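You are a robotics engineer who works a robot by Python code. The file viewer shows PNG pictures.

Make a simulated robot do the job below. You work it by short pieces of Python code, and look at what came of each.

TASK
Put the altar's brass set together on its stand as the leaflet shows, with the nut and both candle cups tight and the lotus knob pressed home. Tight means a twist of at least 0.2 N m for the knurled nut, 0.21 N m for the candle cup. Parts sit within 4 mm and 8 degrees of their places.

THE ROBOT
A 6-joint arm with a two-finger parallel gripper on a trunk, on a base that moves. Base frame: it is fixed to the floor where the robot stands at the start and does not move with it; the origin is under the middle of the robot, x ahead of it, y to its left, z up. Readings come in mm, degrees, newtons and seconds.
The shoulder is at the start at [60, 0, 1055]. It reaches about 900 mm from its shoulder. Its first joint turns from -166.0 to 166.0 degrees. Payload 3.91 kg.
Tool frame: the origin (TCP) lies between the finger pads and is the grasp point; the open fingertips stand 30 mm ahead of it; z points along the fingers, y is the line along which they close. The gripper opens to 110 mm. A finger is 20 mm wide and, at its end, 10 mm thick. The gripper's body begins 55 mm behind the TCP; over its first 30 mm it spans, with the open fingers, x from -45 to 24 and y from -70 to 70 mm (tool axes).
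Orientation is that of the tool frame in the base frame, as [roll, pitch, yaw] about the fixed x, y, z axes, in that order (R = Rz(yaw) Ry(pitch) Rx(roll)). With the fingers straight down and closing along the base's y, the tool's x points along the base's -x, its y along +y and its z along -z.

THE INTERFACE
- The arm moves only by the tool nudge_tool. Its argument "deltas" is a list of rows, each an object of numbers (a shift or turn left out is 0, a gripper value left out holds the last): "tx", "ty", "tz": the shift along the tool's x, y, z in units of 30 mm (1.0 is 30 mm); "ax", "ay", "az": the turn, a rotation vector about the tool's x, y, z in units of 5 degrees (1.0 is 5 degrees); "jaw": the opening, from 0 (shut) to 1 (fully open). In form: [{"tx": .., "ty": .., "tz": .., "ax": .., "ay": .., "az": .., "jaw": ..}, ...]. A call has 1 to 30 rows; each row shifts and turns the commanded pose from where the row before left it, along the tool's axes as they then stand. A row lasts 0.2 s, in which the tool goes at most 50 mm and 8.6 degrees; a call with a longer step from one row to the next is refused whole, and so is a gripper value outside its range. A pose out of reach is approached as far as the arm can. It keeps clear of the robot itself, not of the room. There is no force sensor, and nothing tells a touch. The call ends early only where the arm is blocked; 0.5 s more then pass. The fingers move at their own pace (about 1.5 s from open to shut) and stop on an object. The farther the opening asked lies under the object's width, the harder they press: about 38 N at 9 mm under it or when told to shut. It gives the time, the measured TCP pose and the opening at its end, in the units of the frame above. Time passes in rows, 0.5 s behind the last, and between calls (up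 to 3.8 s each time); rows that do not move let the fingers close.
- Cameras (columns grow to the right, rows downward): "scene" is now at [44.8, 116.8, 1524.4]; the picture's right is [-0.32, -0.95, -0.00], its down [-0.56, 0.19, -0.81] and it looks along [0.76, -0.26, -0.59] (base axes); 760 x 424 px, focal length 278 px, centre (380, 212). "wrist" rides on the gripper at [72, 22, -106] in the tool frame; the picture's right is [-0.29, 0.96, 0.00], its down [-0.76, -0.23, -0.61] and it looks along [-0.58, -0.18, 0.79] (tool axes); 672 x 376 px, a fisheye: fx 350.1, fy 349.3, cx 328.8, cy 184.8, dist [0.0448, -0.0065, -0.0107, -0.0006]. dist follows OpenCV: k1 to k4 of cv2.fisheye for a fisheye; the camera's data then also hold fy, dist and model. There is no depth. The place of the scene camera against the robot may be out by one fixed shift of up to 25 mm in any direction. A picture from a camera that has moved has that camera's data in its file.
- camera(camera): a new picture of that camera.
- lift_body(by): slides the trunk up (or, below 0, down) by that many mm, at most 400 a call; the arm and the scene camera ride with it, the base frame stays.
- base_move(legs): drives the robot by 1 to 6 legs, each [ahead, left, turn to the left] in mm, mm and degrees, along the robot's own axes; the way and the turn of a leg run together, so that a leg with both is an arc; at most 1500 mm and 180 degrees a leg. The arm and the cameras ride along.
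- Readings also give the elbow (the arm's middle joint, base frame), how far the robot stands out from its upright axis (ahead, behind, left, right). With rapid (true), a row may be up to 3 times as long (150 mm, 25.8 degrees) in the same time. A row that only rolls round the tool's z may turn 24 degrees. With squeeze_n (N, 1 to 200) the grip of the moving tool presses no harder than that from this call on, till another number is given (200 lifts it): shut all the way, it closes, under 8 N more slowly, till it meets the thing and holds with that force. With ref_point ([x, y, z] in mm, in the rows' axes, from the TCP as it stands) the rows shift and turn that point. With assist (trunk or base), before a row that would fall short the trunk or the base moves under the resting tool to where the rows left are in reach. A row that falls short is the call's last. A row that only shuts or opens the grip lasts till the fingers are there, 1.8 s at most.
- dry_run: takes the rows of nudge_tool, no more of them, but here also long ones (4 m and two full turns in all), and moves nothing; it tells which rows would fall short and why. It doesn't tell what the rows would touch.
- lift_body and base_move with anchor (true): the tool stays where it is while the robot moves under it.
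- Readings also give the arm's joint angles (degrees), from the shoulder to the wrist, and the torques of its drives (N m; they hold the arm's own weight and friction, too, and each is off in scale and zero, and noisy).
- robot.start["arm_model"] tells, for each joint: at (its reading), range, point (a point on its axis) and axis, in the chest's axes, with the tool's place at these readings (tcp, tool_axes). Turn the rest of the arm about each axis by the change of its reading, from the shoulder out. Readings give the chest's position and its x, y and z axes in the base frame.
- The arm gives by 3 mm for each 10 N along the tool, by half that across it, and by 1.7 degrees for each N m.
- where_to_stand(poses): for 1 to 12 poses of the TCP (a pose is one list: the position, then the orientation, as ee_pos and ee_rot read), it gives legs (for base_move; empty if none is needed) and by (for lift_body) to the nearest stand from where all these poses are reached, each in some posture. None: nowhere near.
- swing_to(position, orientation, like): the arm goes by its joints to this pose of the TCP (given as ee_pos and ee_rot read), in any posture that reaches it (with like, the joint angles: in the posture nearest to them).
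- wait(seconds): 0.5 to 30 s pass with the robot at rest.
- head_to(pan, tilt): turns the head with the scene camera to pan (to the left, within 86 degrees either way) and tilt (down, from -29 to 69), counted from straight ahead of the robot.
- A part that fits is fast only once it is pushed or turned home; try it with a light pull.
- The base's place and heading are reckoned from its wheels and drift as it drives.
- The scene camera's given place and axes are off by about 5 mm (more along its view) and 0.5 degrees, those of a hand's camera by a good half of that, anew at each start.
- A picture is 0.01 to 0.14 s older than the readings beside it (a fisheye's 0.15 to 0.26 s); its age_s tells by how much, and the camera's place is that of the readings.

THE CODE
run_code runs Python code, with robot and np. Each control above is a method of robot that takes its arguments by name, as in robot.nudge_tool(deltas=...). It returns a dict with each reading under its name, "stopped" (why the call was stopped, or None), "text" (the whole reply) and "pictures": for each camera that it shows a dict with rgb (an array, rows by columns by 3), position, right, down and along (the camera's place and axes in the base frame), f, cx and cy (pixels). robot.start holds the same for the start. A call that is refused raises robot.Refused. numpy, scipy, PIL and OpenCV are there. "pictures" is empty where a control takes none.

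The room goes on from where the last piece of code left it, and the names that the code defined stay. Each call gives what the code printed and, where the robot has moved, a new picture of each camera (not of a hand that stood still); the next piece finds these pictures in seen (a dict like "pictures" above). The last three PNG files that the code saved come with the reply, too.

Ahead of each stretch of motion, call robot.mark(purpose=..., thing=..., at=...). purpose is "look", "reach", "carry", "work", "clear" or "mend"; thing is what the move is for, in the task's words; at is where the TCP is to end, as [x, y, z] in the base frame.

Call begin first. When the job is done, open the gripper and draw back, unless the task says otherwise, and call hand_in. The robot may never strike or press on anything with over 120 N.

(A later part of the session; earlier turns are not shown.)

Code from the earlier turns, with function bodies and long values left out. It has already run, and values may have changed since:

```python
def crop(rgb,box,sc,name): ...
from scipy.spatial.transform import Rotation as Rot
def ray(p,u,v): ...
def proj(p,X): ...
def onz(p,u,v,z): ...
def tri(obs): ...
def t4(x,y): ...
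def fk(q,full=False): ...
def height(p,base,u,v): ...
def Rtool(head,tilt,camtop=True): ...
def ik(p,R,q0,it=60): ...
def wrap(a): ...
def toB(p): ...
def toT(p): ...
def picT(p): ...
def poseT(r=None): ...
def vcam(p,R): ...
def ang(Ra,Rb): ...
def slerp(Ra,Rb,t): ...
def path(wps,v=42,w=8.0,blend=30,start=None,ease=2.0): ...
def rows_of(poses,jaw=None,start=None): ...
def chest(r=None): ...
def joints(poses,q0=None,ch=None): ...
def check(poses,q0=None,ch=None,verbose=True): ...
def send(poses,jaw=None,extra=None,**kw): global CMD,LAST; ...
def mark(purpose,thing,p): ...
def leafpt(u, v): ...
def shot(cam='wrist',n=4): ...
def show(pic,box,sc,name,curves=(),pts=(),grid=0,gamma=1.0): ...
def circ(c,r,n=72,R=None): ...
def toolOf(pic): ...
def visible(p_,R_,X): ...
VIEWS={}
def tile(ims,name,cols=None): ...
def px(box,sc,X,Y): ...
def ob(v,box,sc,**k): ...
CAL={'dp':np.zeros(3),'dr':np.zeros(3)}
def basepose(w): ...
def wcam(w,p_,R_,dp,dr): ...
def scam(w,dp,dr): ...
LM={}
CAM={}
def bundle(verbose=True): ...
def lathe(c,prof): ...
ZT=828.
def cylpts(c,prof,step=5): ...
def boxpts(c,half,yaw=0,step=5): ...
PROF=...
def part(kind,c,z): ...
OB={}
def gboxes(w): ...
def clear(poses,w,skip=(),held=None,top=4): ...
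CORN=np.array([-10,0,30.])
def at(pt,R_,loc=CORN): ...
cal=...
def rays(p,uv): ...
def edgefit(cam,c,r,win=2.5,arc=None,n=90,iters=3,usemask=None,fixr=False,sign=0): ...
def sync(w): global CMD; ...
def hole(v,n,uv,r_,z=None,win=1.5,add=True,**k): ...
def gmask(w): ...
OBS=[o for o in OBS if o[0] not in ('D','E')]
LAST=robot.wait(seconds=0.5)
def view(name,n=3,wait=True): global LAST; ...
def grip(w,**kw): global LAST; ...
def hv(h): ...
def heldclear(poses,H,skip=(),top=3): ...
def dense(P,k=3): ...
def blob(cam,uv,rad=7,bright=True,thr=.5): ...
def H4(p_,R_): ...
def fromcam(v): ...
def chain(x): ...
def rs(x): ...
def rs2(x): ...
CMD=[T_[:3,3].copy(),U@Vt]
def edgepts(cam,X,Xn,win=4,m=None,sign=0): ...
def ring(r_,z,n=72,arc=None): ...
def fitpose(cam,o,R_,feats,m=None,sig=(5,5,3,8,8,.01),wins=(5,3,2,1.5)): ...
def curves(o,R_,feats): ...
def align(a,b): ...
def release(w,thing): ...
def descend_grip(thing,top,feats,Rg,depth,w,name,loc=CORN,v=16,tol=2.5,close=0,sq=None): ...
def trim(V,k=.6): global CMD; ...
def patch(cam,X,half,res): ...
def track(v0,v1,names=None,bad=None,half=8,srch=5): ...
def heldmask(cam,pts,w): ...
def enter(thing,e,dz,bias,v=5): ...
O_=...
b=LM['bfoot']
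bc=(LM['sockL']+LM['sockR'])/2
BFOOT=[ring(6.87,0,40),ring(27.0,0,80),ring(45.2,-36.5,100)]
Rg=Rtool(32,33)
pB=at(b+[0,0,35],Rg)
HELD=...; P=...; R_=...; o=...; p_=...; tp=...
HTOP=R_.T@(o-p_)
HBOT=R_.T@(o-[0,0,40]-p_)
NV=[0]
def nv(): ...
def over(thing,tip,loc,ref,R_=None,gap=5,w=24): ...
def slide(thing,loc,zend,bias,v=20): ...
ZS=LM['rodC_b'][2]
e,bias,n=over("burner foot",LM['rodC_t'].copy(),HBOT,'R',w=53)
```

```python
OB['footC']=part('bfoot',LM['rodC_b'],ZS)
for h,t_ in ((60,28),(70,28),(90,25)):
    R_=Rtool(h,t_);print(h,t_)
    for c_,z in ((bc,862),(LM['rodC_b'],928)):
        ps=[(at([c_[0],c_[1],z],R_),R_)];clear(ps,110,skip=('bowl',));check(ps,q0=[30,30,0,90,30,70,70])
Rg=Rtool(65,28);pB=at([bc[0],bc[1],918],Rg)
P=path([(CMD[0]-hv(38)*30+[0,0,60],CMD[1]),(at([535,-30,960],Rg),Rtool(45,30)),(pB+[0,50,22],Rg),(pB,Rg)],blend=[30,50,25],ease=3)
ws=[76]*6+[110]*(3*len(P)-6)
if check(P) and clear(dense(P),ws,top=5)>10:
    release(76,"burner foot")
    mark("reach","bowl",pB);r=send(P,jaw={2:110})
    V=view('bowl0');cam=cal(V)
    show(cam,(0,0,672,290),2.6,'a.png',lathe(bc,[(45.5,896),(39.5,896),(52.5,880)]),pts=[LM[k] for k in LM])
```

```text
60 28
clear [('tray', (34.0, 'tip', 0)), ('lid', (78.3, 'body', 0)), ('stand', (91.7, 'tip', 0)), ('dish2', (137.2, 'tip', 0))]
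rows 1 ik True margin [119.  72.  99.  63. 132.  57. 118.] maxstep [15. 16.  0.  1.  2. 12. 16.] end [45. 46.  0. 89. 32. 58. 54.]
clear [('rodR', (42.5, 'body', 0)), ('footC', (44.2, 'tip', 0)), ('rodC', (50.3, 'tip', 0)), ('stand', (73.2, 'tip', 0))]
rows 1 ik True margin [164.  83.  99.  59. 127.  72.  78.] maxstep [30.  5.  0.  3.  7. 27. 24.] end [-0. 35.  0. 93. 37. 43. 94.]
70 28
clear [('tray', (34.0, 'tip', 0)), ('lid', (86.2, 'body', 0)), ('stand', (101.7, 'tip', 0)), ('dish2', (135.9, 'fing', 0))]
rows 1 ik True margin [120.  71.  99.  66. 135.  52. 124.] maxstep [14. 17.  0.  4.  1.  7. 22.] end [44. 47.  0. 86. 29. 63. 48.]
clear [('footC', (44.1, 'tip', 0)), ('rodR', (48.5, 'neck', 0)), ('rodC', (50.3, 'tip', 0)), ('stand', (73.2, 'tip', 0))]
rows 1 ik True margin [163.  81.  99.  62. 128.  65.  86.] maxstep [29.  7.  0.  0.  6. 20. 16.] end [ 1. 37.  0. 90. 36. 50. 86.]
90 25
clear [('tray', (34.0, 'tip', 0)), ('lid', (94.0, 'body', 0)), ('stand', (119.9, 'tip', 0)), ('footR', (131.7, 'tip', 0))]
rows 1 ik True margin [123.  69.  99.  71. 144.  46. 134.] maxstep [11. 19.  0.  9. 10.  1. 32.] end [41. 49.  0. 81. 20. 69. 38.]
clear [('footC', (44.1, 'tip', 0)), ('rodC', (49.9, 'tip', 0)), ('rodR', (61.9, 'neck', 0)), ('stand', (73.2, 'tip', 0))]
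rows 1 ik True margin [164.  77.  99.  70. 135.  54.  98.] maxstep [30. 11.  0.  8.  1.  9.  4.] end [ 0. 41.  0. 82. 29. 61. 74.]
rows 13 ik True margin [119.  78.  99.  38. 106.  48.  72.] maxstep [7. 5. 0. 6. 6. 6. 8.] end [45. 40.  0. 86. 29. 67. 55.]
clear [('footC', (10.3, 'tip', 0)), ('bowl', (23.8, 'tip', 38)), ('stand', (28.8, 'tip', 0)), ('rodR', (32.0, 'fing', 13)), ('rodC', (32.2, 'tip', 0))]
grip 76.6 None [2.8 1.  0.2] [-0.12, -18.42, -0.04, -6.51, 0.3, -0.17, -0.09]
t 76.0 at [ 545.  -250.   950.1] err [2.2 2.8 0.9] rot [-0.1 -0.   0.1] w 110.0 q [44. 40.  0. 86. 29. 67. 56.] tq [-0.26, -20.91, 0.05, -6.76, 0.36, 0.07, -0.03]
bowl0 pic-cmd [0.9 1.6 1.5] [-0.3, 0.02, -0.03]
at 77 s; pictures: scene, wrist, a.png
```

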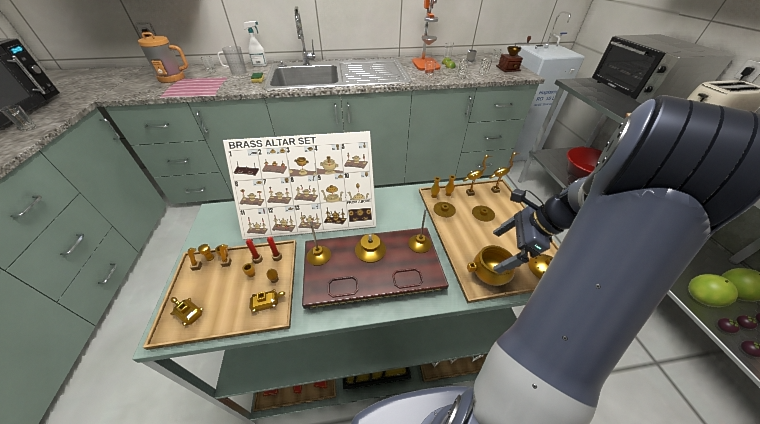

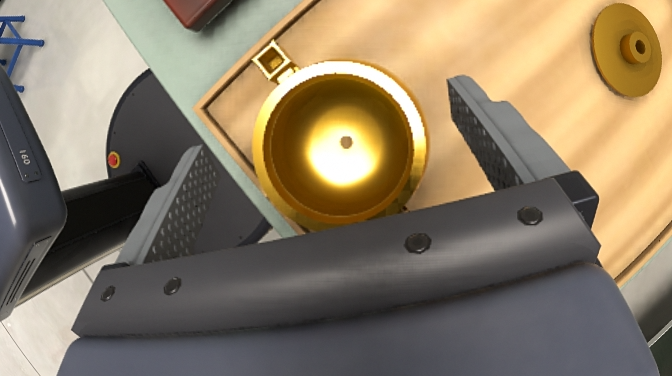

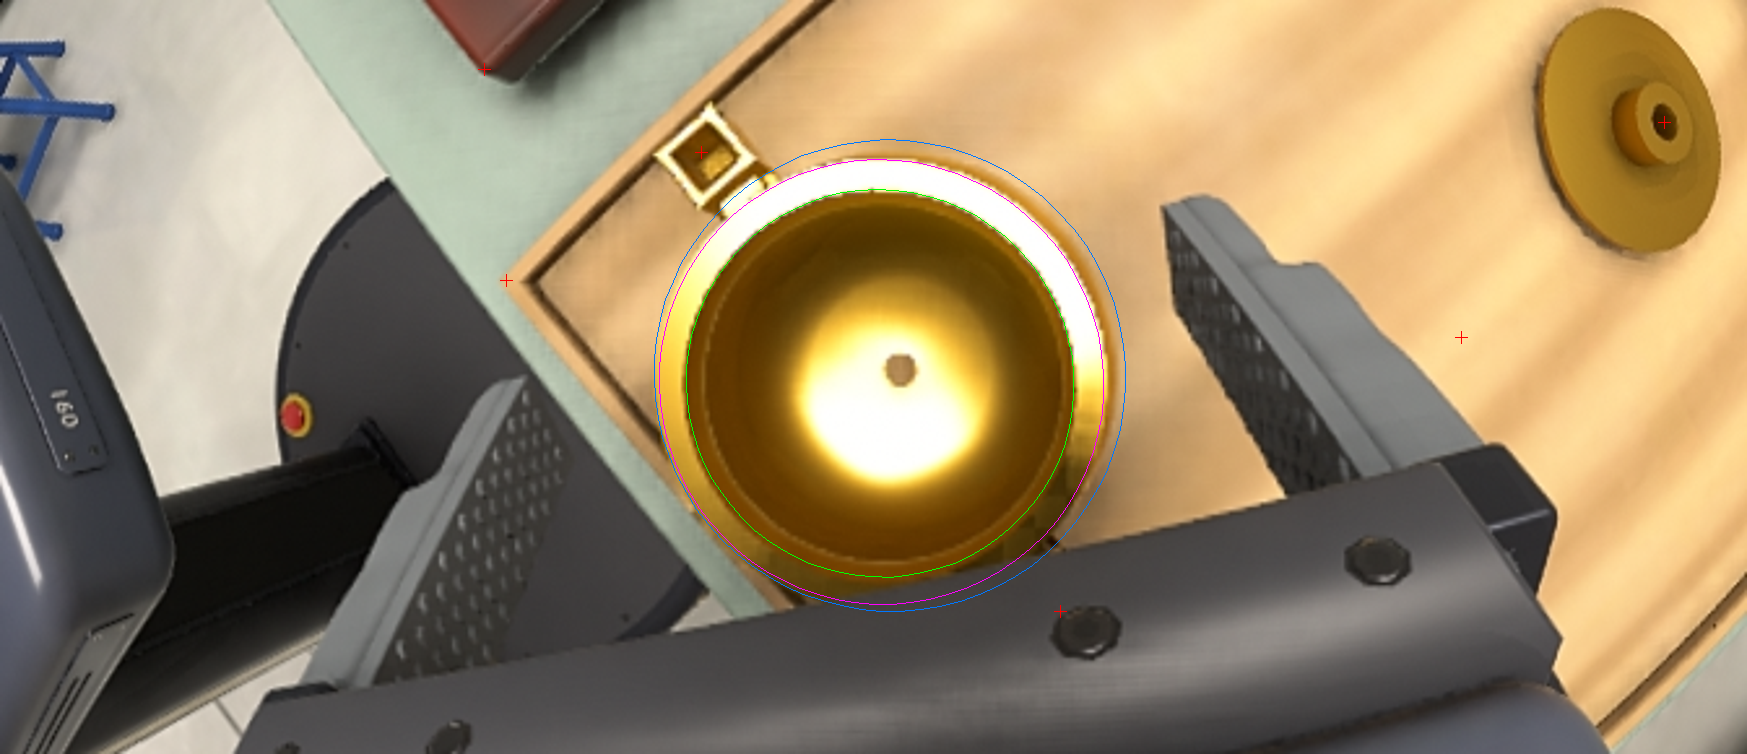

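```python
V=VIEWS['bowl0'];cam=cal(V);m110=gmask(110)
hole('bowl0','dish2',proj(cam,LM['dish2'])[0],5.4);ob('bowl0',(0,0),2.6,sockL=(706,156),standFR=(485,70),trayFL=(507,280))
# rim centre as a landmark, from three views
for v,arc in (('bowl0',None),('B',None),('E2',None)):
    c_=cal(VIEWS[v]);mm=gmask(VIEWS[v]['width'])
    a=edgefit(c_,[bc[0],bc[1],896],39.5,2,usemask=mm);print(v,a);OBS.append((v,'rim')+tuple(proj(c_,a[0])[0]))
bundle(False);print({k:LM[k] for k in ('rim','sockL','sockR')})
rim=LM['rim'];cam=CAM['bowl0']
print(edgefit(cam,rim,39.5,1.5,usemask=m110),edgefit(cam,rim,45.5,1.0,usemask=m110))
for z in (832,836): print(edgefit(cam,onz(cam,346,142,z),4.6,1.5))
prb=[(45.5,rim[2]),(45.5,rim[2]-6),(51,rim[2]-14),(51,rim[2]-40)]
tile([show(cam,(325,120,370,165),18,None),show(CAM['E2'],(0,0,160,215),4,None,lathe(rim,prb))],'a.png')
tile([show(CAM['A'],(0,45,70,145),9,None,lathe(rim,prb)),show(CAM['B'],(90,120,240,280),5.5,None,lathe(rim,prb))],'b.png')
```

```text
bowl0 dish2 [ 770.7 -327.5  848.2] 5.44 0.1 90
bowl0 (array([ 544.6, -248.5,  896. ]), 39.99, 0.08, 77)
B (array([ 545.1, -247.6,  896. ]), 39.93, 0.1, 61)
E2 (array([ 545.4, -249.1,  896. ]), 39.81, 0.09, 69)
{'rim': array([ 544.5, -248.2,  895.8]), 'sockL': array([ 546.6, -183.4,  880. ]), 'sockR': array([ 543.5, -313.3,  879.9])}
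(array([ 544.5, -248.3,  895.8]), 40.04, 0.08, 77) (array([ 544.7, -248.1,  895.8]), 46.29, 0.09, 71)
(array([ 544.3, -248.1,  832. ]), 4.31, 0.15, 90)
(array([ 544.7, -248.1,  836. ]), 4.24, 0.15, 90)
at 77 s; pictures: a.png, b.png
```

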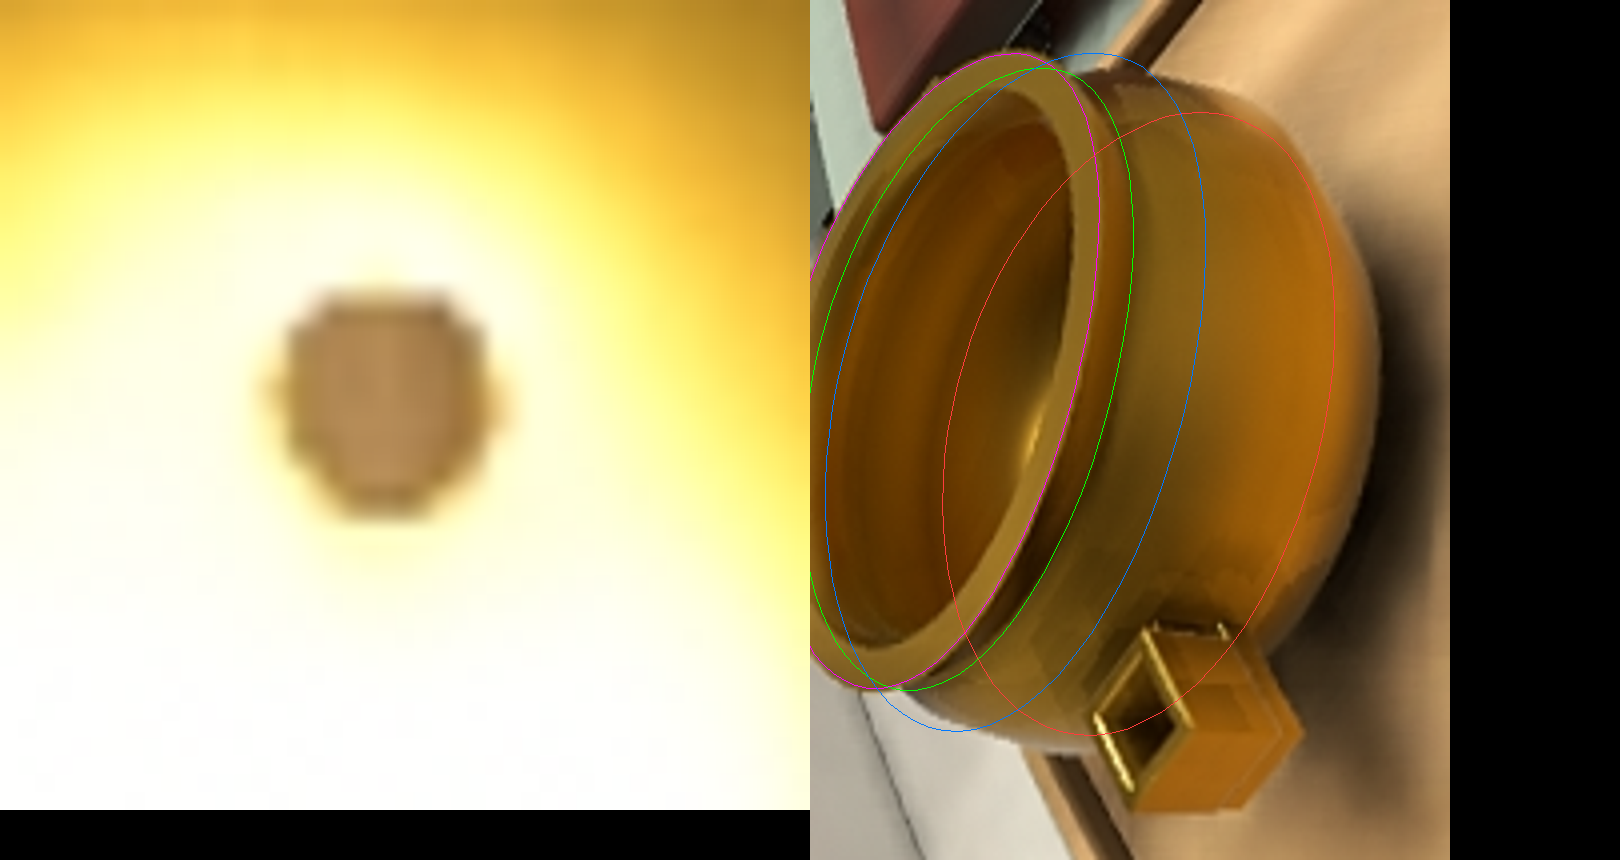

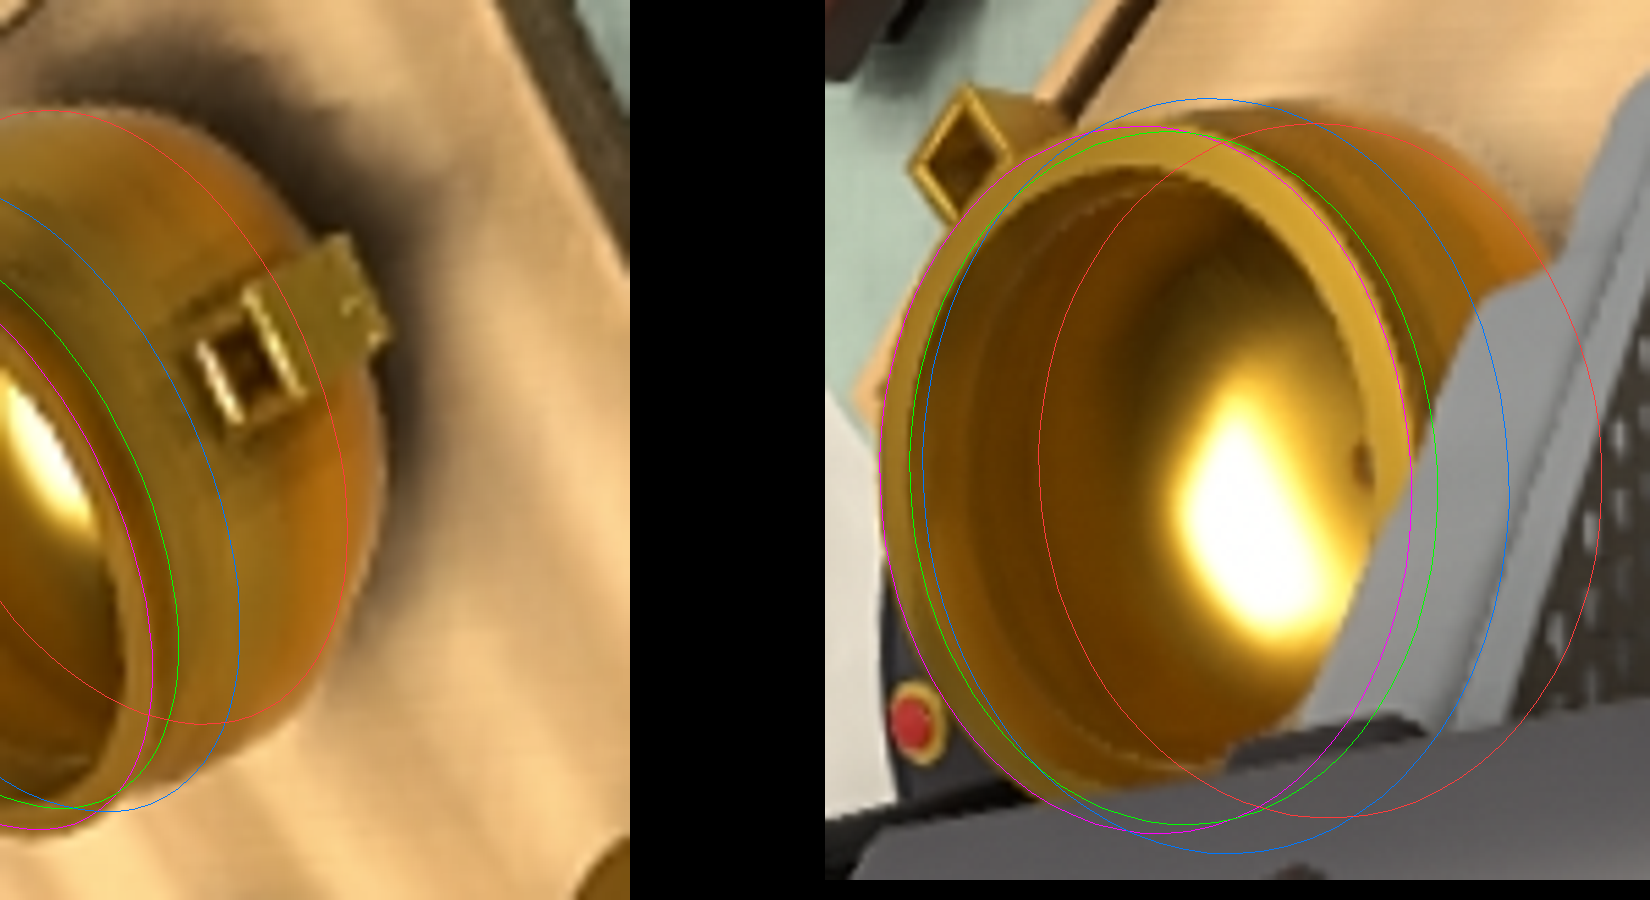

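```python
PROF['bowl']=[(28,0),(45,12),(53,28),(47,55),(45,62),(46.3,68),(40,68)]
BOWL=[ring(40.0,0,90),ring(46.3,0,90)]
trim(VIEWS['bowl0'],.6)
locB=CORN+Rg.T@(hv(65)*3)
HTOP=descend_grip("bowl",LM['rim'].copy(),BOWL,Rg,10,110,'bowl1',loc=locB);print(HTOP)
```

```text
rows 5 ik True margin [119.  74.  99.  65. 135.  48. 117.] maxstep [0. 1. 0. 0. 0. 1. 1.] end [45. 44.  0. 87. 29. 63. 53.]
t 77.8 at [ 541.2 -255.6  916.3] err [ 0.1  0.  -0.7] rot [-0.1 -0.   0.1] w 110.0 q [45. 44.  0. 87. 30. 63. 53.] tq [-0.52, -21.48, -0.12, -6.88, 0.4, 0.07, -0.05]
bowl1 pic-cmd [-0.4  0.1 -0.3] [-0.21, 0.1, -0.09]
fit [-0.75, 0.33, 0.65, 0.0, -0.0, 0.0] n 141 med px 0.19
part minus grip point [-0.7  0.4 11. ]
grip 90.6 None [-0.3 -0.1 -0.4] [-0.28, -20.7, -0.19, -7.26, 0.49, -0.18, -0.05]
[-2.2 -0.7 21.7]
at 80 s; pictures: scene, wrist, g.png
```

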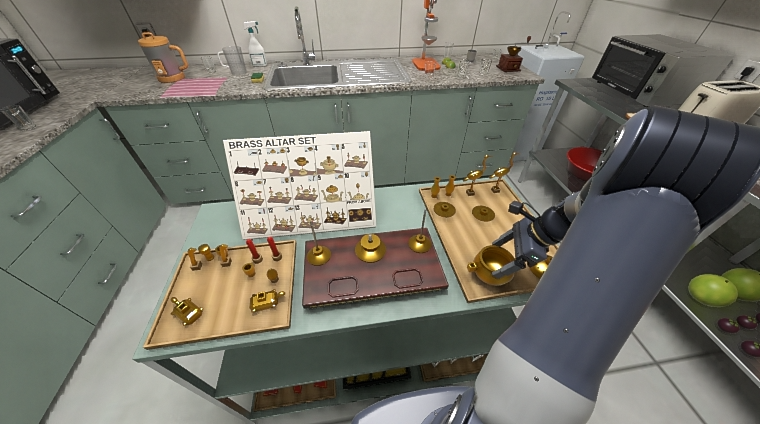

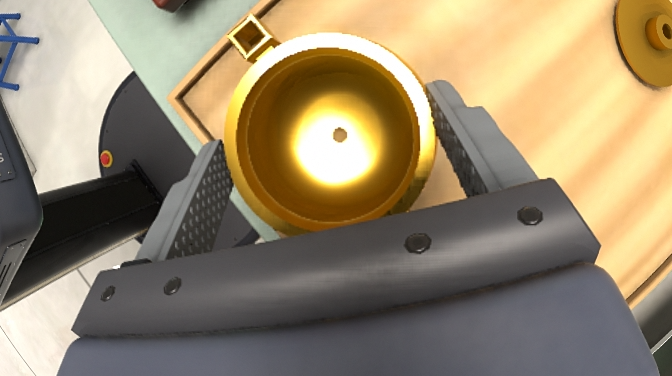

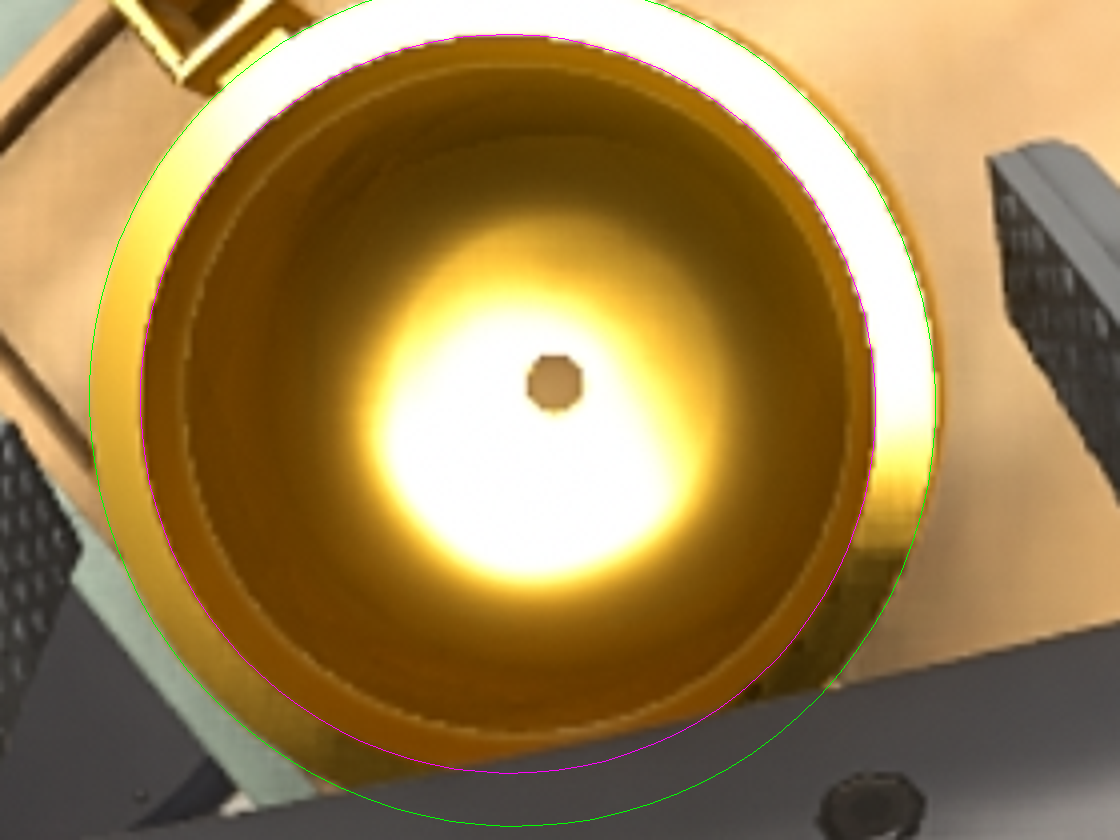

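```python
HTOP[1]=0
rimw=CMD[0]+CMD[1]@HTOP
HELD=(OB.pop('bowl')-LM['rim']+rimw-CMD[0])@CMD[1]
HBOT=CMD[1].T@(rimw-[0,0,67]-CMD[0])
Rp=Rot.from_euler('z',1.1,degrees=True).as_matrix()@CMD[1]
T=LM['rodC_t'];pp=at(T+[0,0,7],Rp,HBOT)
P=path([(CMD[0]+[0,0,95],CMD[1]),(at([548,30,940],Rp,HBOT),Rp),(pp+[0,0,12],Rp),(pp,Rp)],blend=[45,50,8],v=34,ease=4)
if check(P) and heldclear(dense(P),HELD,skip=('rodC',))>12 and clear(P,92)>15:
    mark("carry","bowl",pp);r=send(P)
    V=view('bowl2');cam=cal(V);p_,R_=basepose(V);m92=gmask(92)
    o,Ro=fitpose(cam,p_+R_@HTOP,np.eye(3),BOWL+[ring(4.3,-63,30)],m92);print(o,Ro[:,2].round(3).tolist(),R_.T@(o-p_),'bottom',o-67*Ro[:,2],T)
    tile([show(cam,(180,0,500,260),3.3,None,curves(o,Ro,BOWL),pts=[T]),show(cam,(315,110,365,160),17,None,[circ(T,2.85)])],'a.png')
```

```text
rows 18 ik True margin [119.  75.  99.  46. 131.  42.  77.] maxstep [6. 4. 0. 5. 1. 4. 5.] end [ 1. 31.  0. 88. 32. 54. 95.]
held [('footC', (31.0, 53)), ('lid', (43.1, 0)), ('rodR', (50.0, 28))]
clear [('rodR', (46.6, 'tip', 9)), ('tray', (62.1, 'tip', 0)), ('rodC', (74.4, 'tip', 17)), ('footC', (89.8, 'tip', 17))]
t 83.5 at [ 654.4   67.7 1013.1] err [1.1 0.7 0.3] rot [-0.2  0.3 -0.2] w 90.6 q [ 0. 31.  0. 88. 32. 54. 96.] tq [0.0, -22.2, -0.05, -11.22, 0.91, -0.18, -0.1]
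bowl2 pic-cmd [0.3 1.7 1.2] [-0.22, 0.25, -0.34]
fit [0.17, 0.38, -0.04, -0.16, 0.4, -0.0] n 147 med px 0.22
[657.5  76.  993.4] [0.007, 0.003, 1.0] [-1.8  0.  21.9] bottom [657.   75.8 926.4] [656.7  74.5 918.6]
at 84 s; pictures: scene, wrist
```

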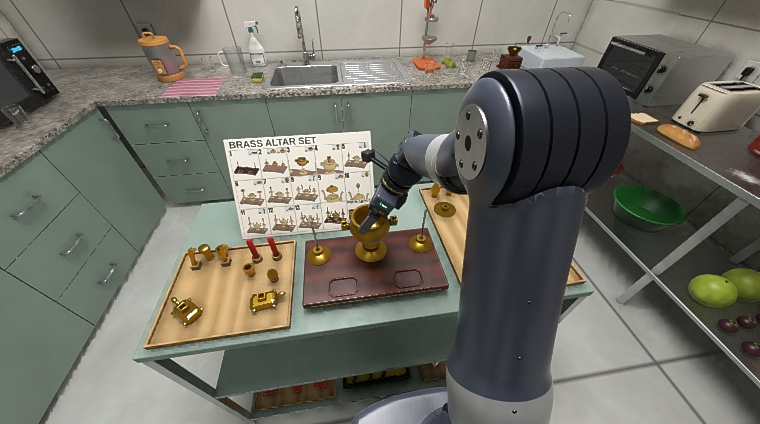

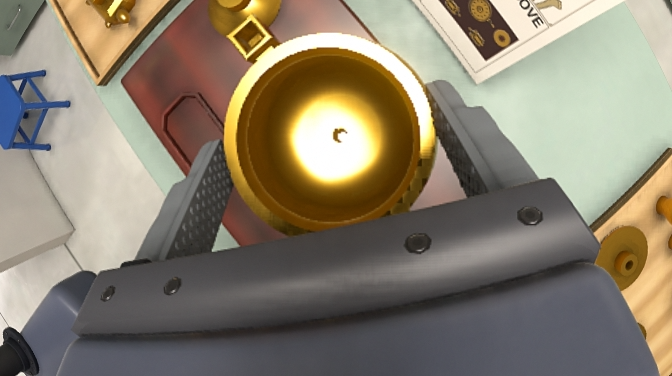

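```python
tile([show(cam,(200,0,470,260),3.3,None,curves(o,Ro,BOWL),pts=[T]),show(cam,(320,115,360,155),21,None,[circ(T,2.85),circ(o-63*Ro[:,2],4.3)])],'a.png')
print(proj(cam,T),proj(cam,o-63*Ro[:,2]))
```

```text
[[342.4 135.9]] [[339.7 134.9]]
at 84 s; pictures: a.png
```

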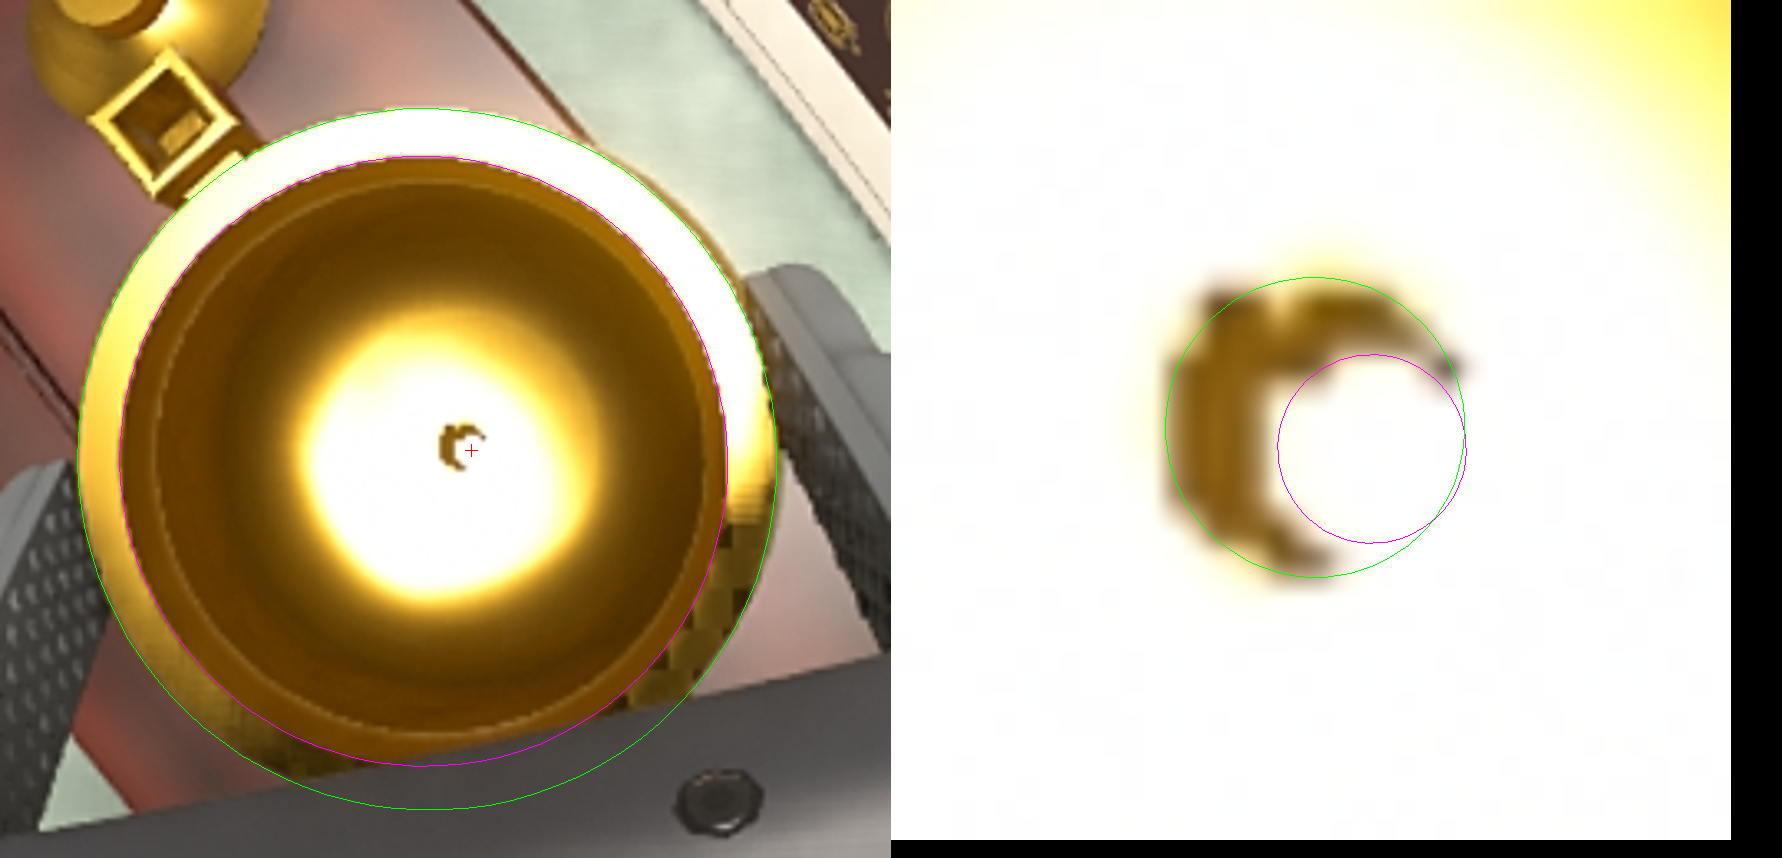

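```python
def sq(a,z,b=None,n=10):
    b=a if b is None else b;t=np.linspace(-.8,.8,n);X=[];N=[]
    for nx,ny in ((1,0),(0,1),(-1,0),(0,-1)):
        X+=[[nx*a-ny*a*u,ny*b+nx*b*u,z] for u in t];N+=[[nx,ny,0]]*n
    X=np.array(X,float);N=np.array(N,float);return X,X+.3*N,np.cross([0,0,1.],N)
sk=onz(cam,*px((200,0),3.3,166,125),o[2]-15.8);print('socket',sk,'heading',np.degrees(np.arctan2(*(sk-o)[1::-1])))
HTOP=R_.T@(o-p_);HBOT=R_.T@(o-67*Ro[:,2]-p_);bias=p_-CMD[0]
gz,dt=enter("bowl",[.3,1.15],13,bias,v=5)
V=view('bowl3');cam=cal(V);p_,R_=basepose(V)
o,Ro=fitpose(cam,p_+R_@HTOP,np.eye(3),BOWL,m92);print(o,Ro[:,2].round(3).tolist(),R_.T@(o-p_),'bottom',o-67*Ro[:,2],T)
show(cam,(320,115,360,155),21,'a.png',[circ(T,2.85),circ(o-63*Ro[:,2],4.3)])
```

```text
socket [658.5 139.3 977.6] heading 89.03855827469481
t 85.3 at [653.1  66.8 999.2] err [ 0.1  0.9 -0.6] rot [-0.2  0.2 -0.3] w 90.6 q [ 1. 32.  0. 89. 33. 52. 94.] tq [-0.7, -22.61, -0.27, -10.89, 0.74, -0.02, 0.01]
give [-0.6 -0.2 -1.5] dtq [-0.8  0.   0.   0.  -0.1  0.2  0.1]
bowl3 pic-cmd [-1.4  0.1  0.9] [-0.22, 0.24, -0.29]
fit [-0.28, -0.19, 0.45, 0.32, -1.3, -0.0] n 124 med px 0.18
[655.5  74.  980.3] [-0.023, -0.006, 1.0] [-1.9 -0.2 21.4] bottom [657.1  74.4 913.3] [656.7  74.5 918.6]
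at 86 s; pictures: scene, wrist, a.png
```

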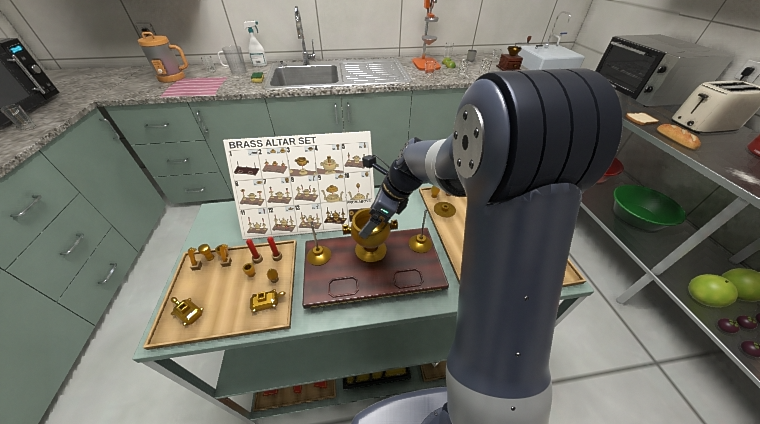

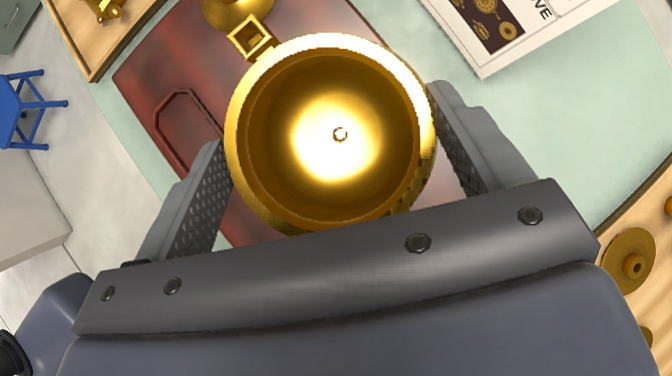

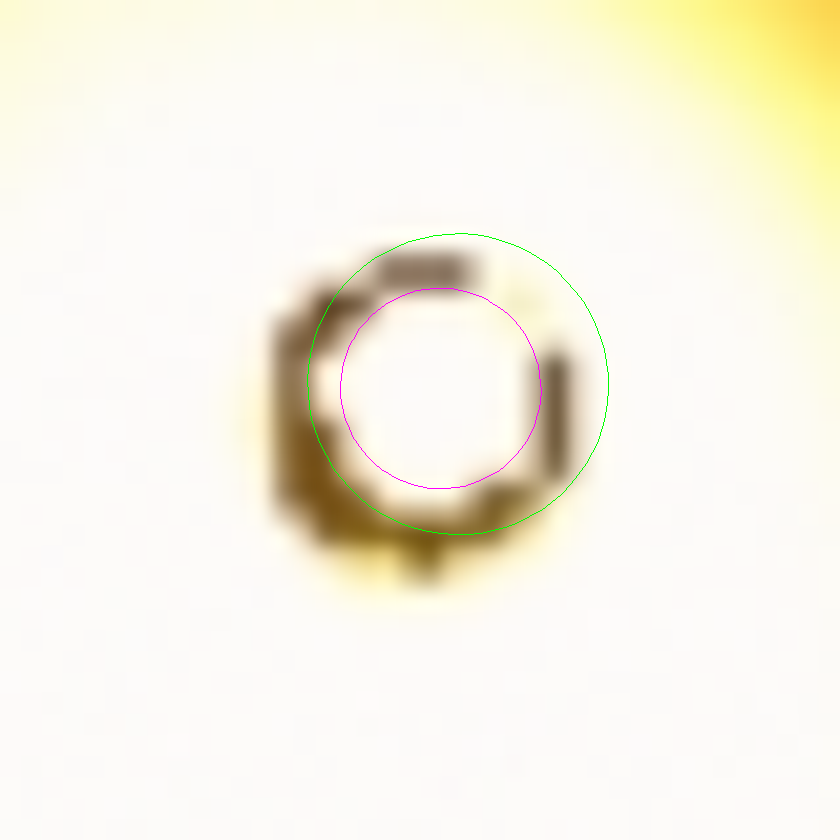

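```python
bias=p_-CMD[0];zb=(p_+R_@HBOT)[2]
Rn=Rot.from_euler('z',.6,degrees=True).as_matrix()@CMD[1]
t=at(CMD[0]+CMD[1]@HBOT+[.3,0,-(zb-(ZS+39.6))],Rn,HBOT)
mark("carry","bowl",t);send(path([(t,Rn)],v=7))
V=view('bowl4');cam=cal(V);p_,R_=basepose(V)
o,Ro=fitpose(cam,p_+R_@HTOP,np.eye(3),BOWL+[ring(4.3,-63,30)],m92);print(o,Ro[:,2].round(3).tolist(),R_.T@(o-p_),'bottom',o-67*Ro[:,2],T,LAST['joint torques'])
show(cam,(200,0,470,260),3.3,'a.png',curves(o,Ro,BOWL),pts=[T])
```

```text
t 87.0 at [654.6  65.5 983. ] err [ 1.2 -0.3  2.6] rot [ 0.2 -0.1  0.1] w 90.6 q [ 1. 34.  0. 90. 34. 51. 91.] tq [1.05, -16.7, -0.25, -6.61, 0.01, -0.28, -0.05]
bowl4 pic-cmd [-0.  -0.8  2.2] [0.11, -0.28, -0.01]
fit [0.06, -0.11, -0.08, 0.36, 0.39, -0.0] n 152 med px 0.22
[657.5  73.2 962.5] [0.007, -0.006, 1.0] [-1.9  0.1 21.9] bottom [657.1  73.6 895.5] [656.7  74.5 918.6] [0.89, -17.77, -0.16, -6.26, 0.06, -0.22, -0.08]
at 88 s; pictures: scene, wrist, a.png
```

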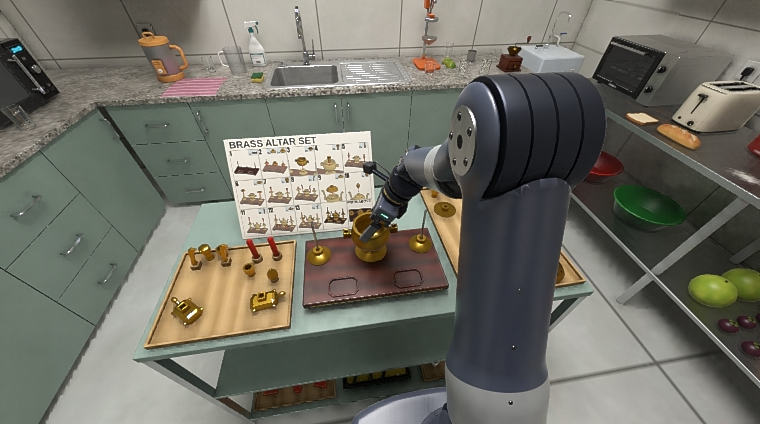

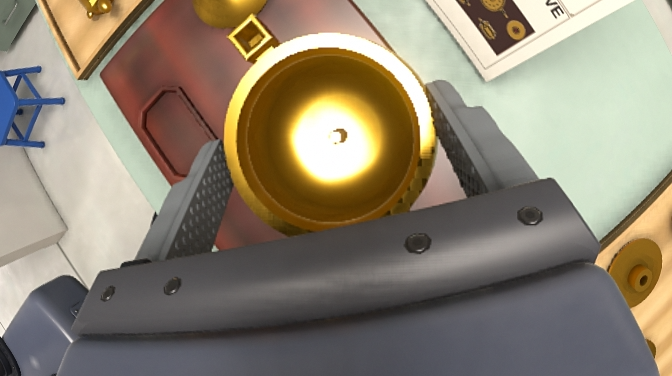

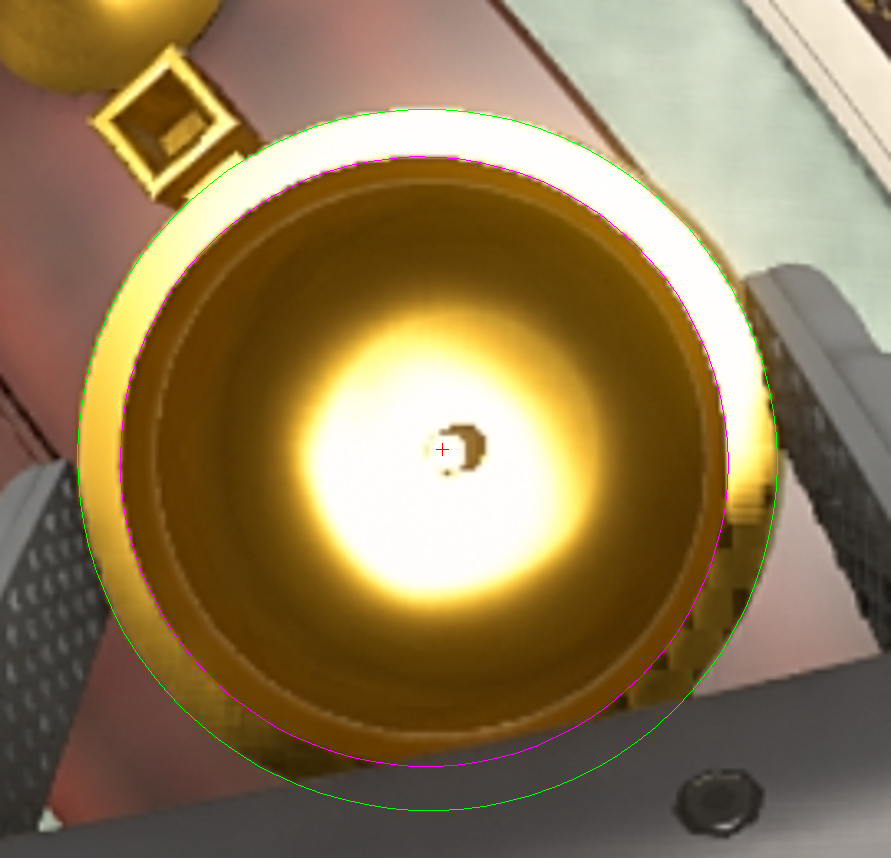

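```python
tile([show(CAM['A'],(470,0,672,120),4.6,None,grid=20),show(CAM['S2'],(165,230,295,335),6.5,None,grid=10)],'a.png')
show(cal(VIEWS['H']),(70,0,380,250),5,'b.png',grid=20)
show(CAM['M'],(0,0,150,190),6,'c.png',grid=20)
```

```text
at 88 s; pictures: a.png, b.png, c.png
```

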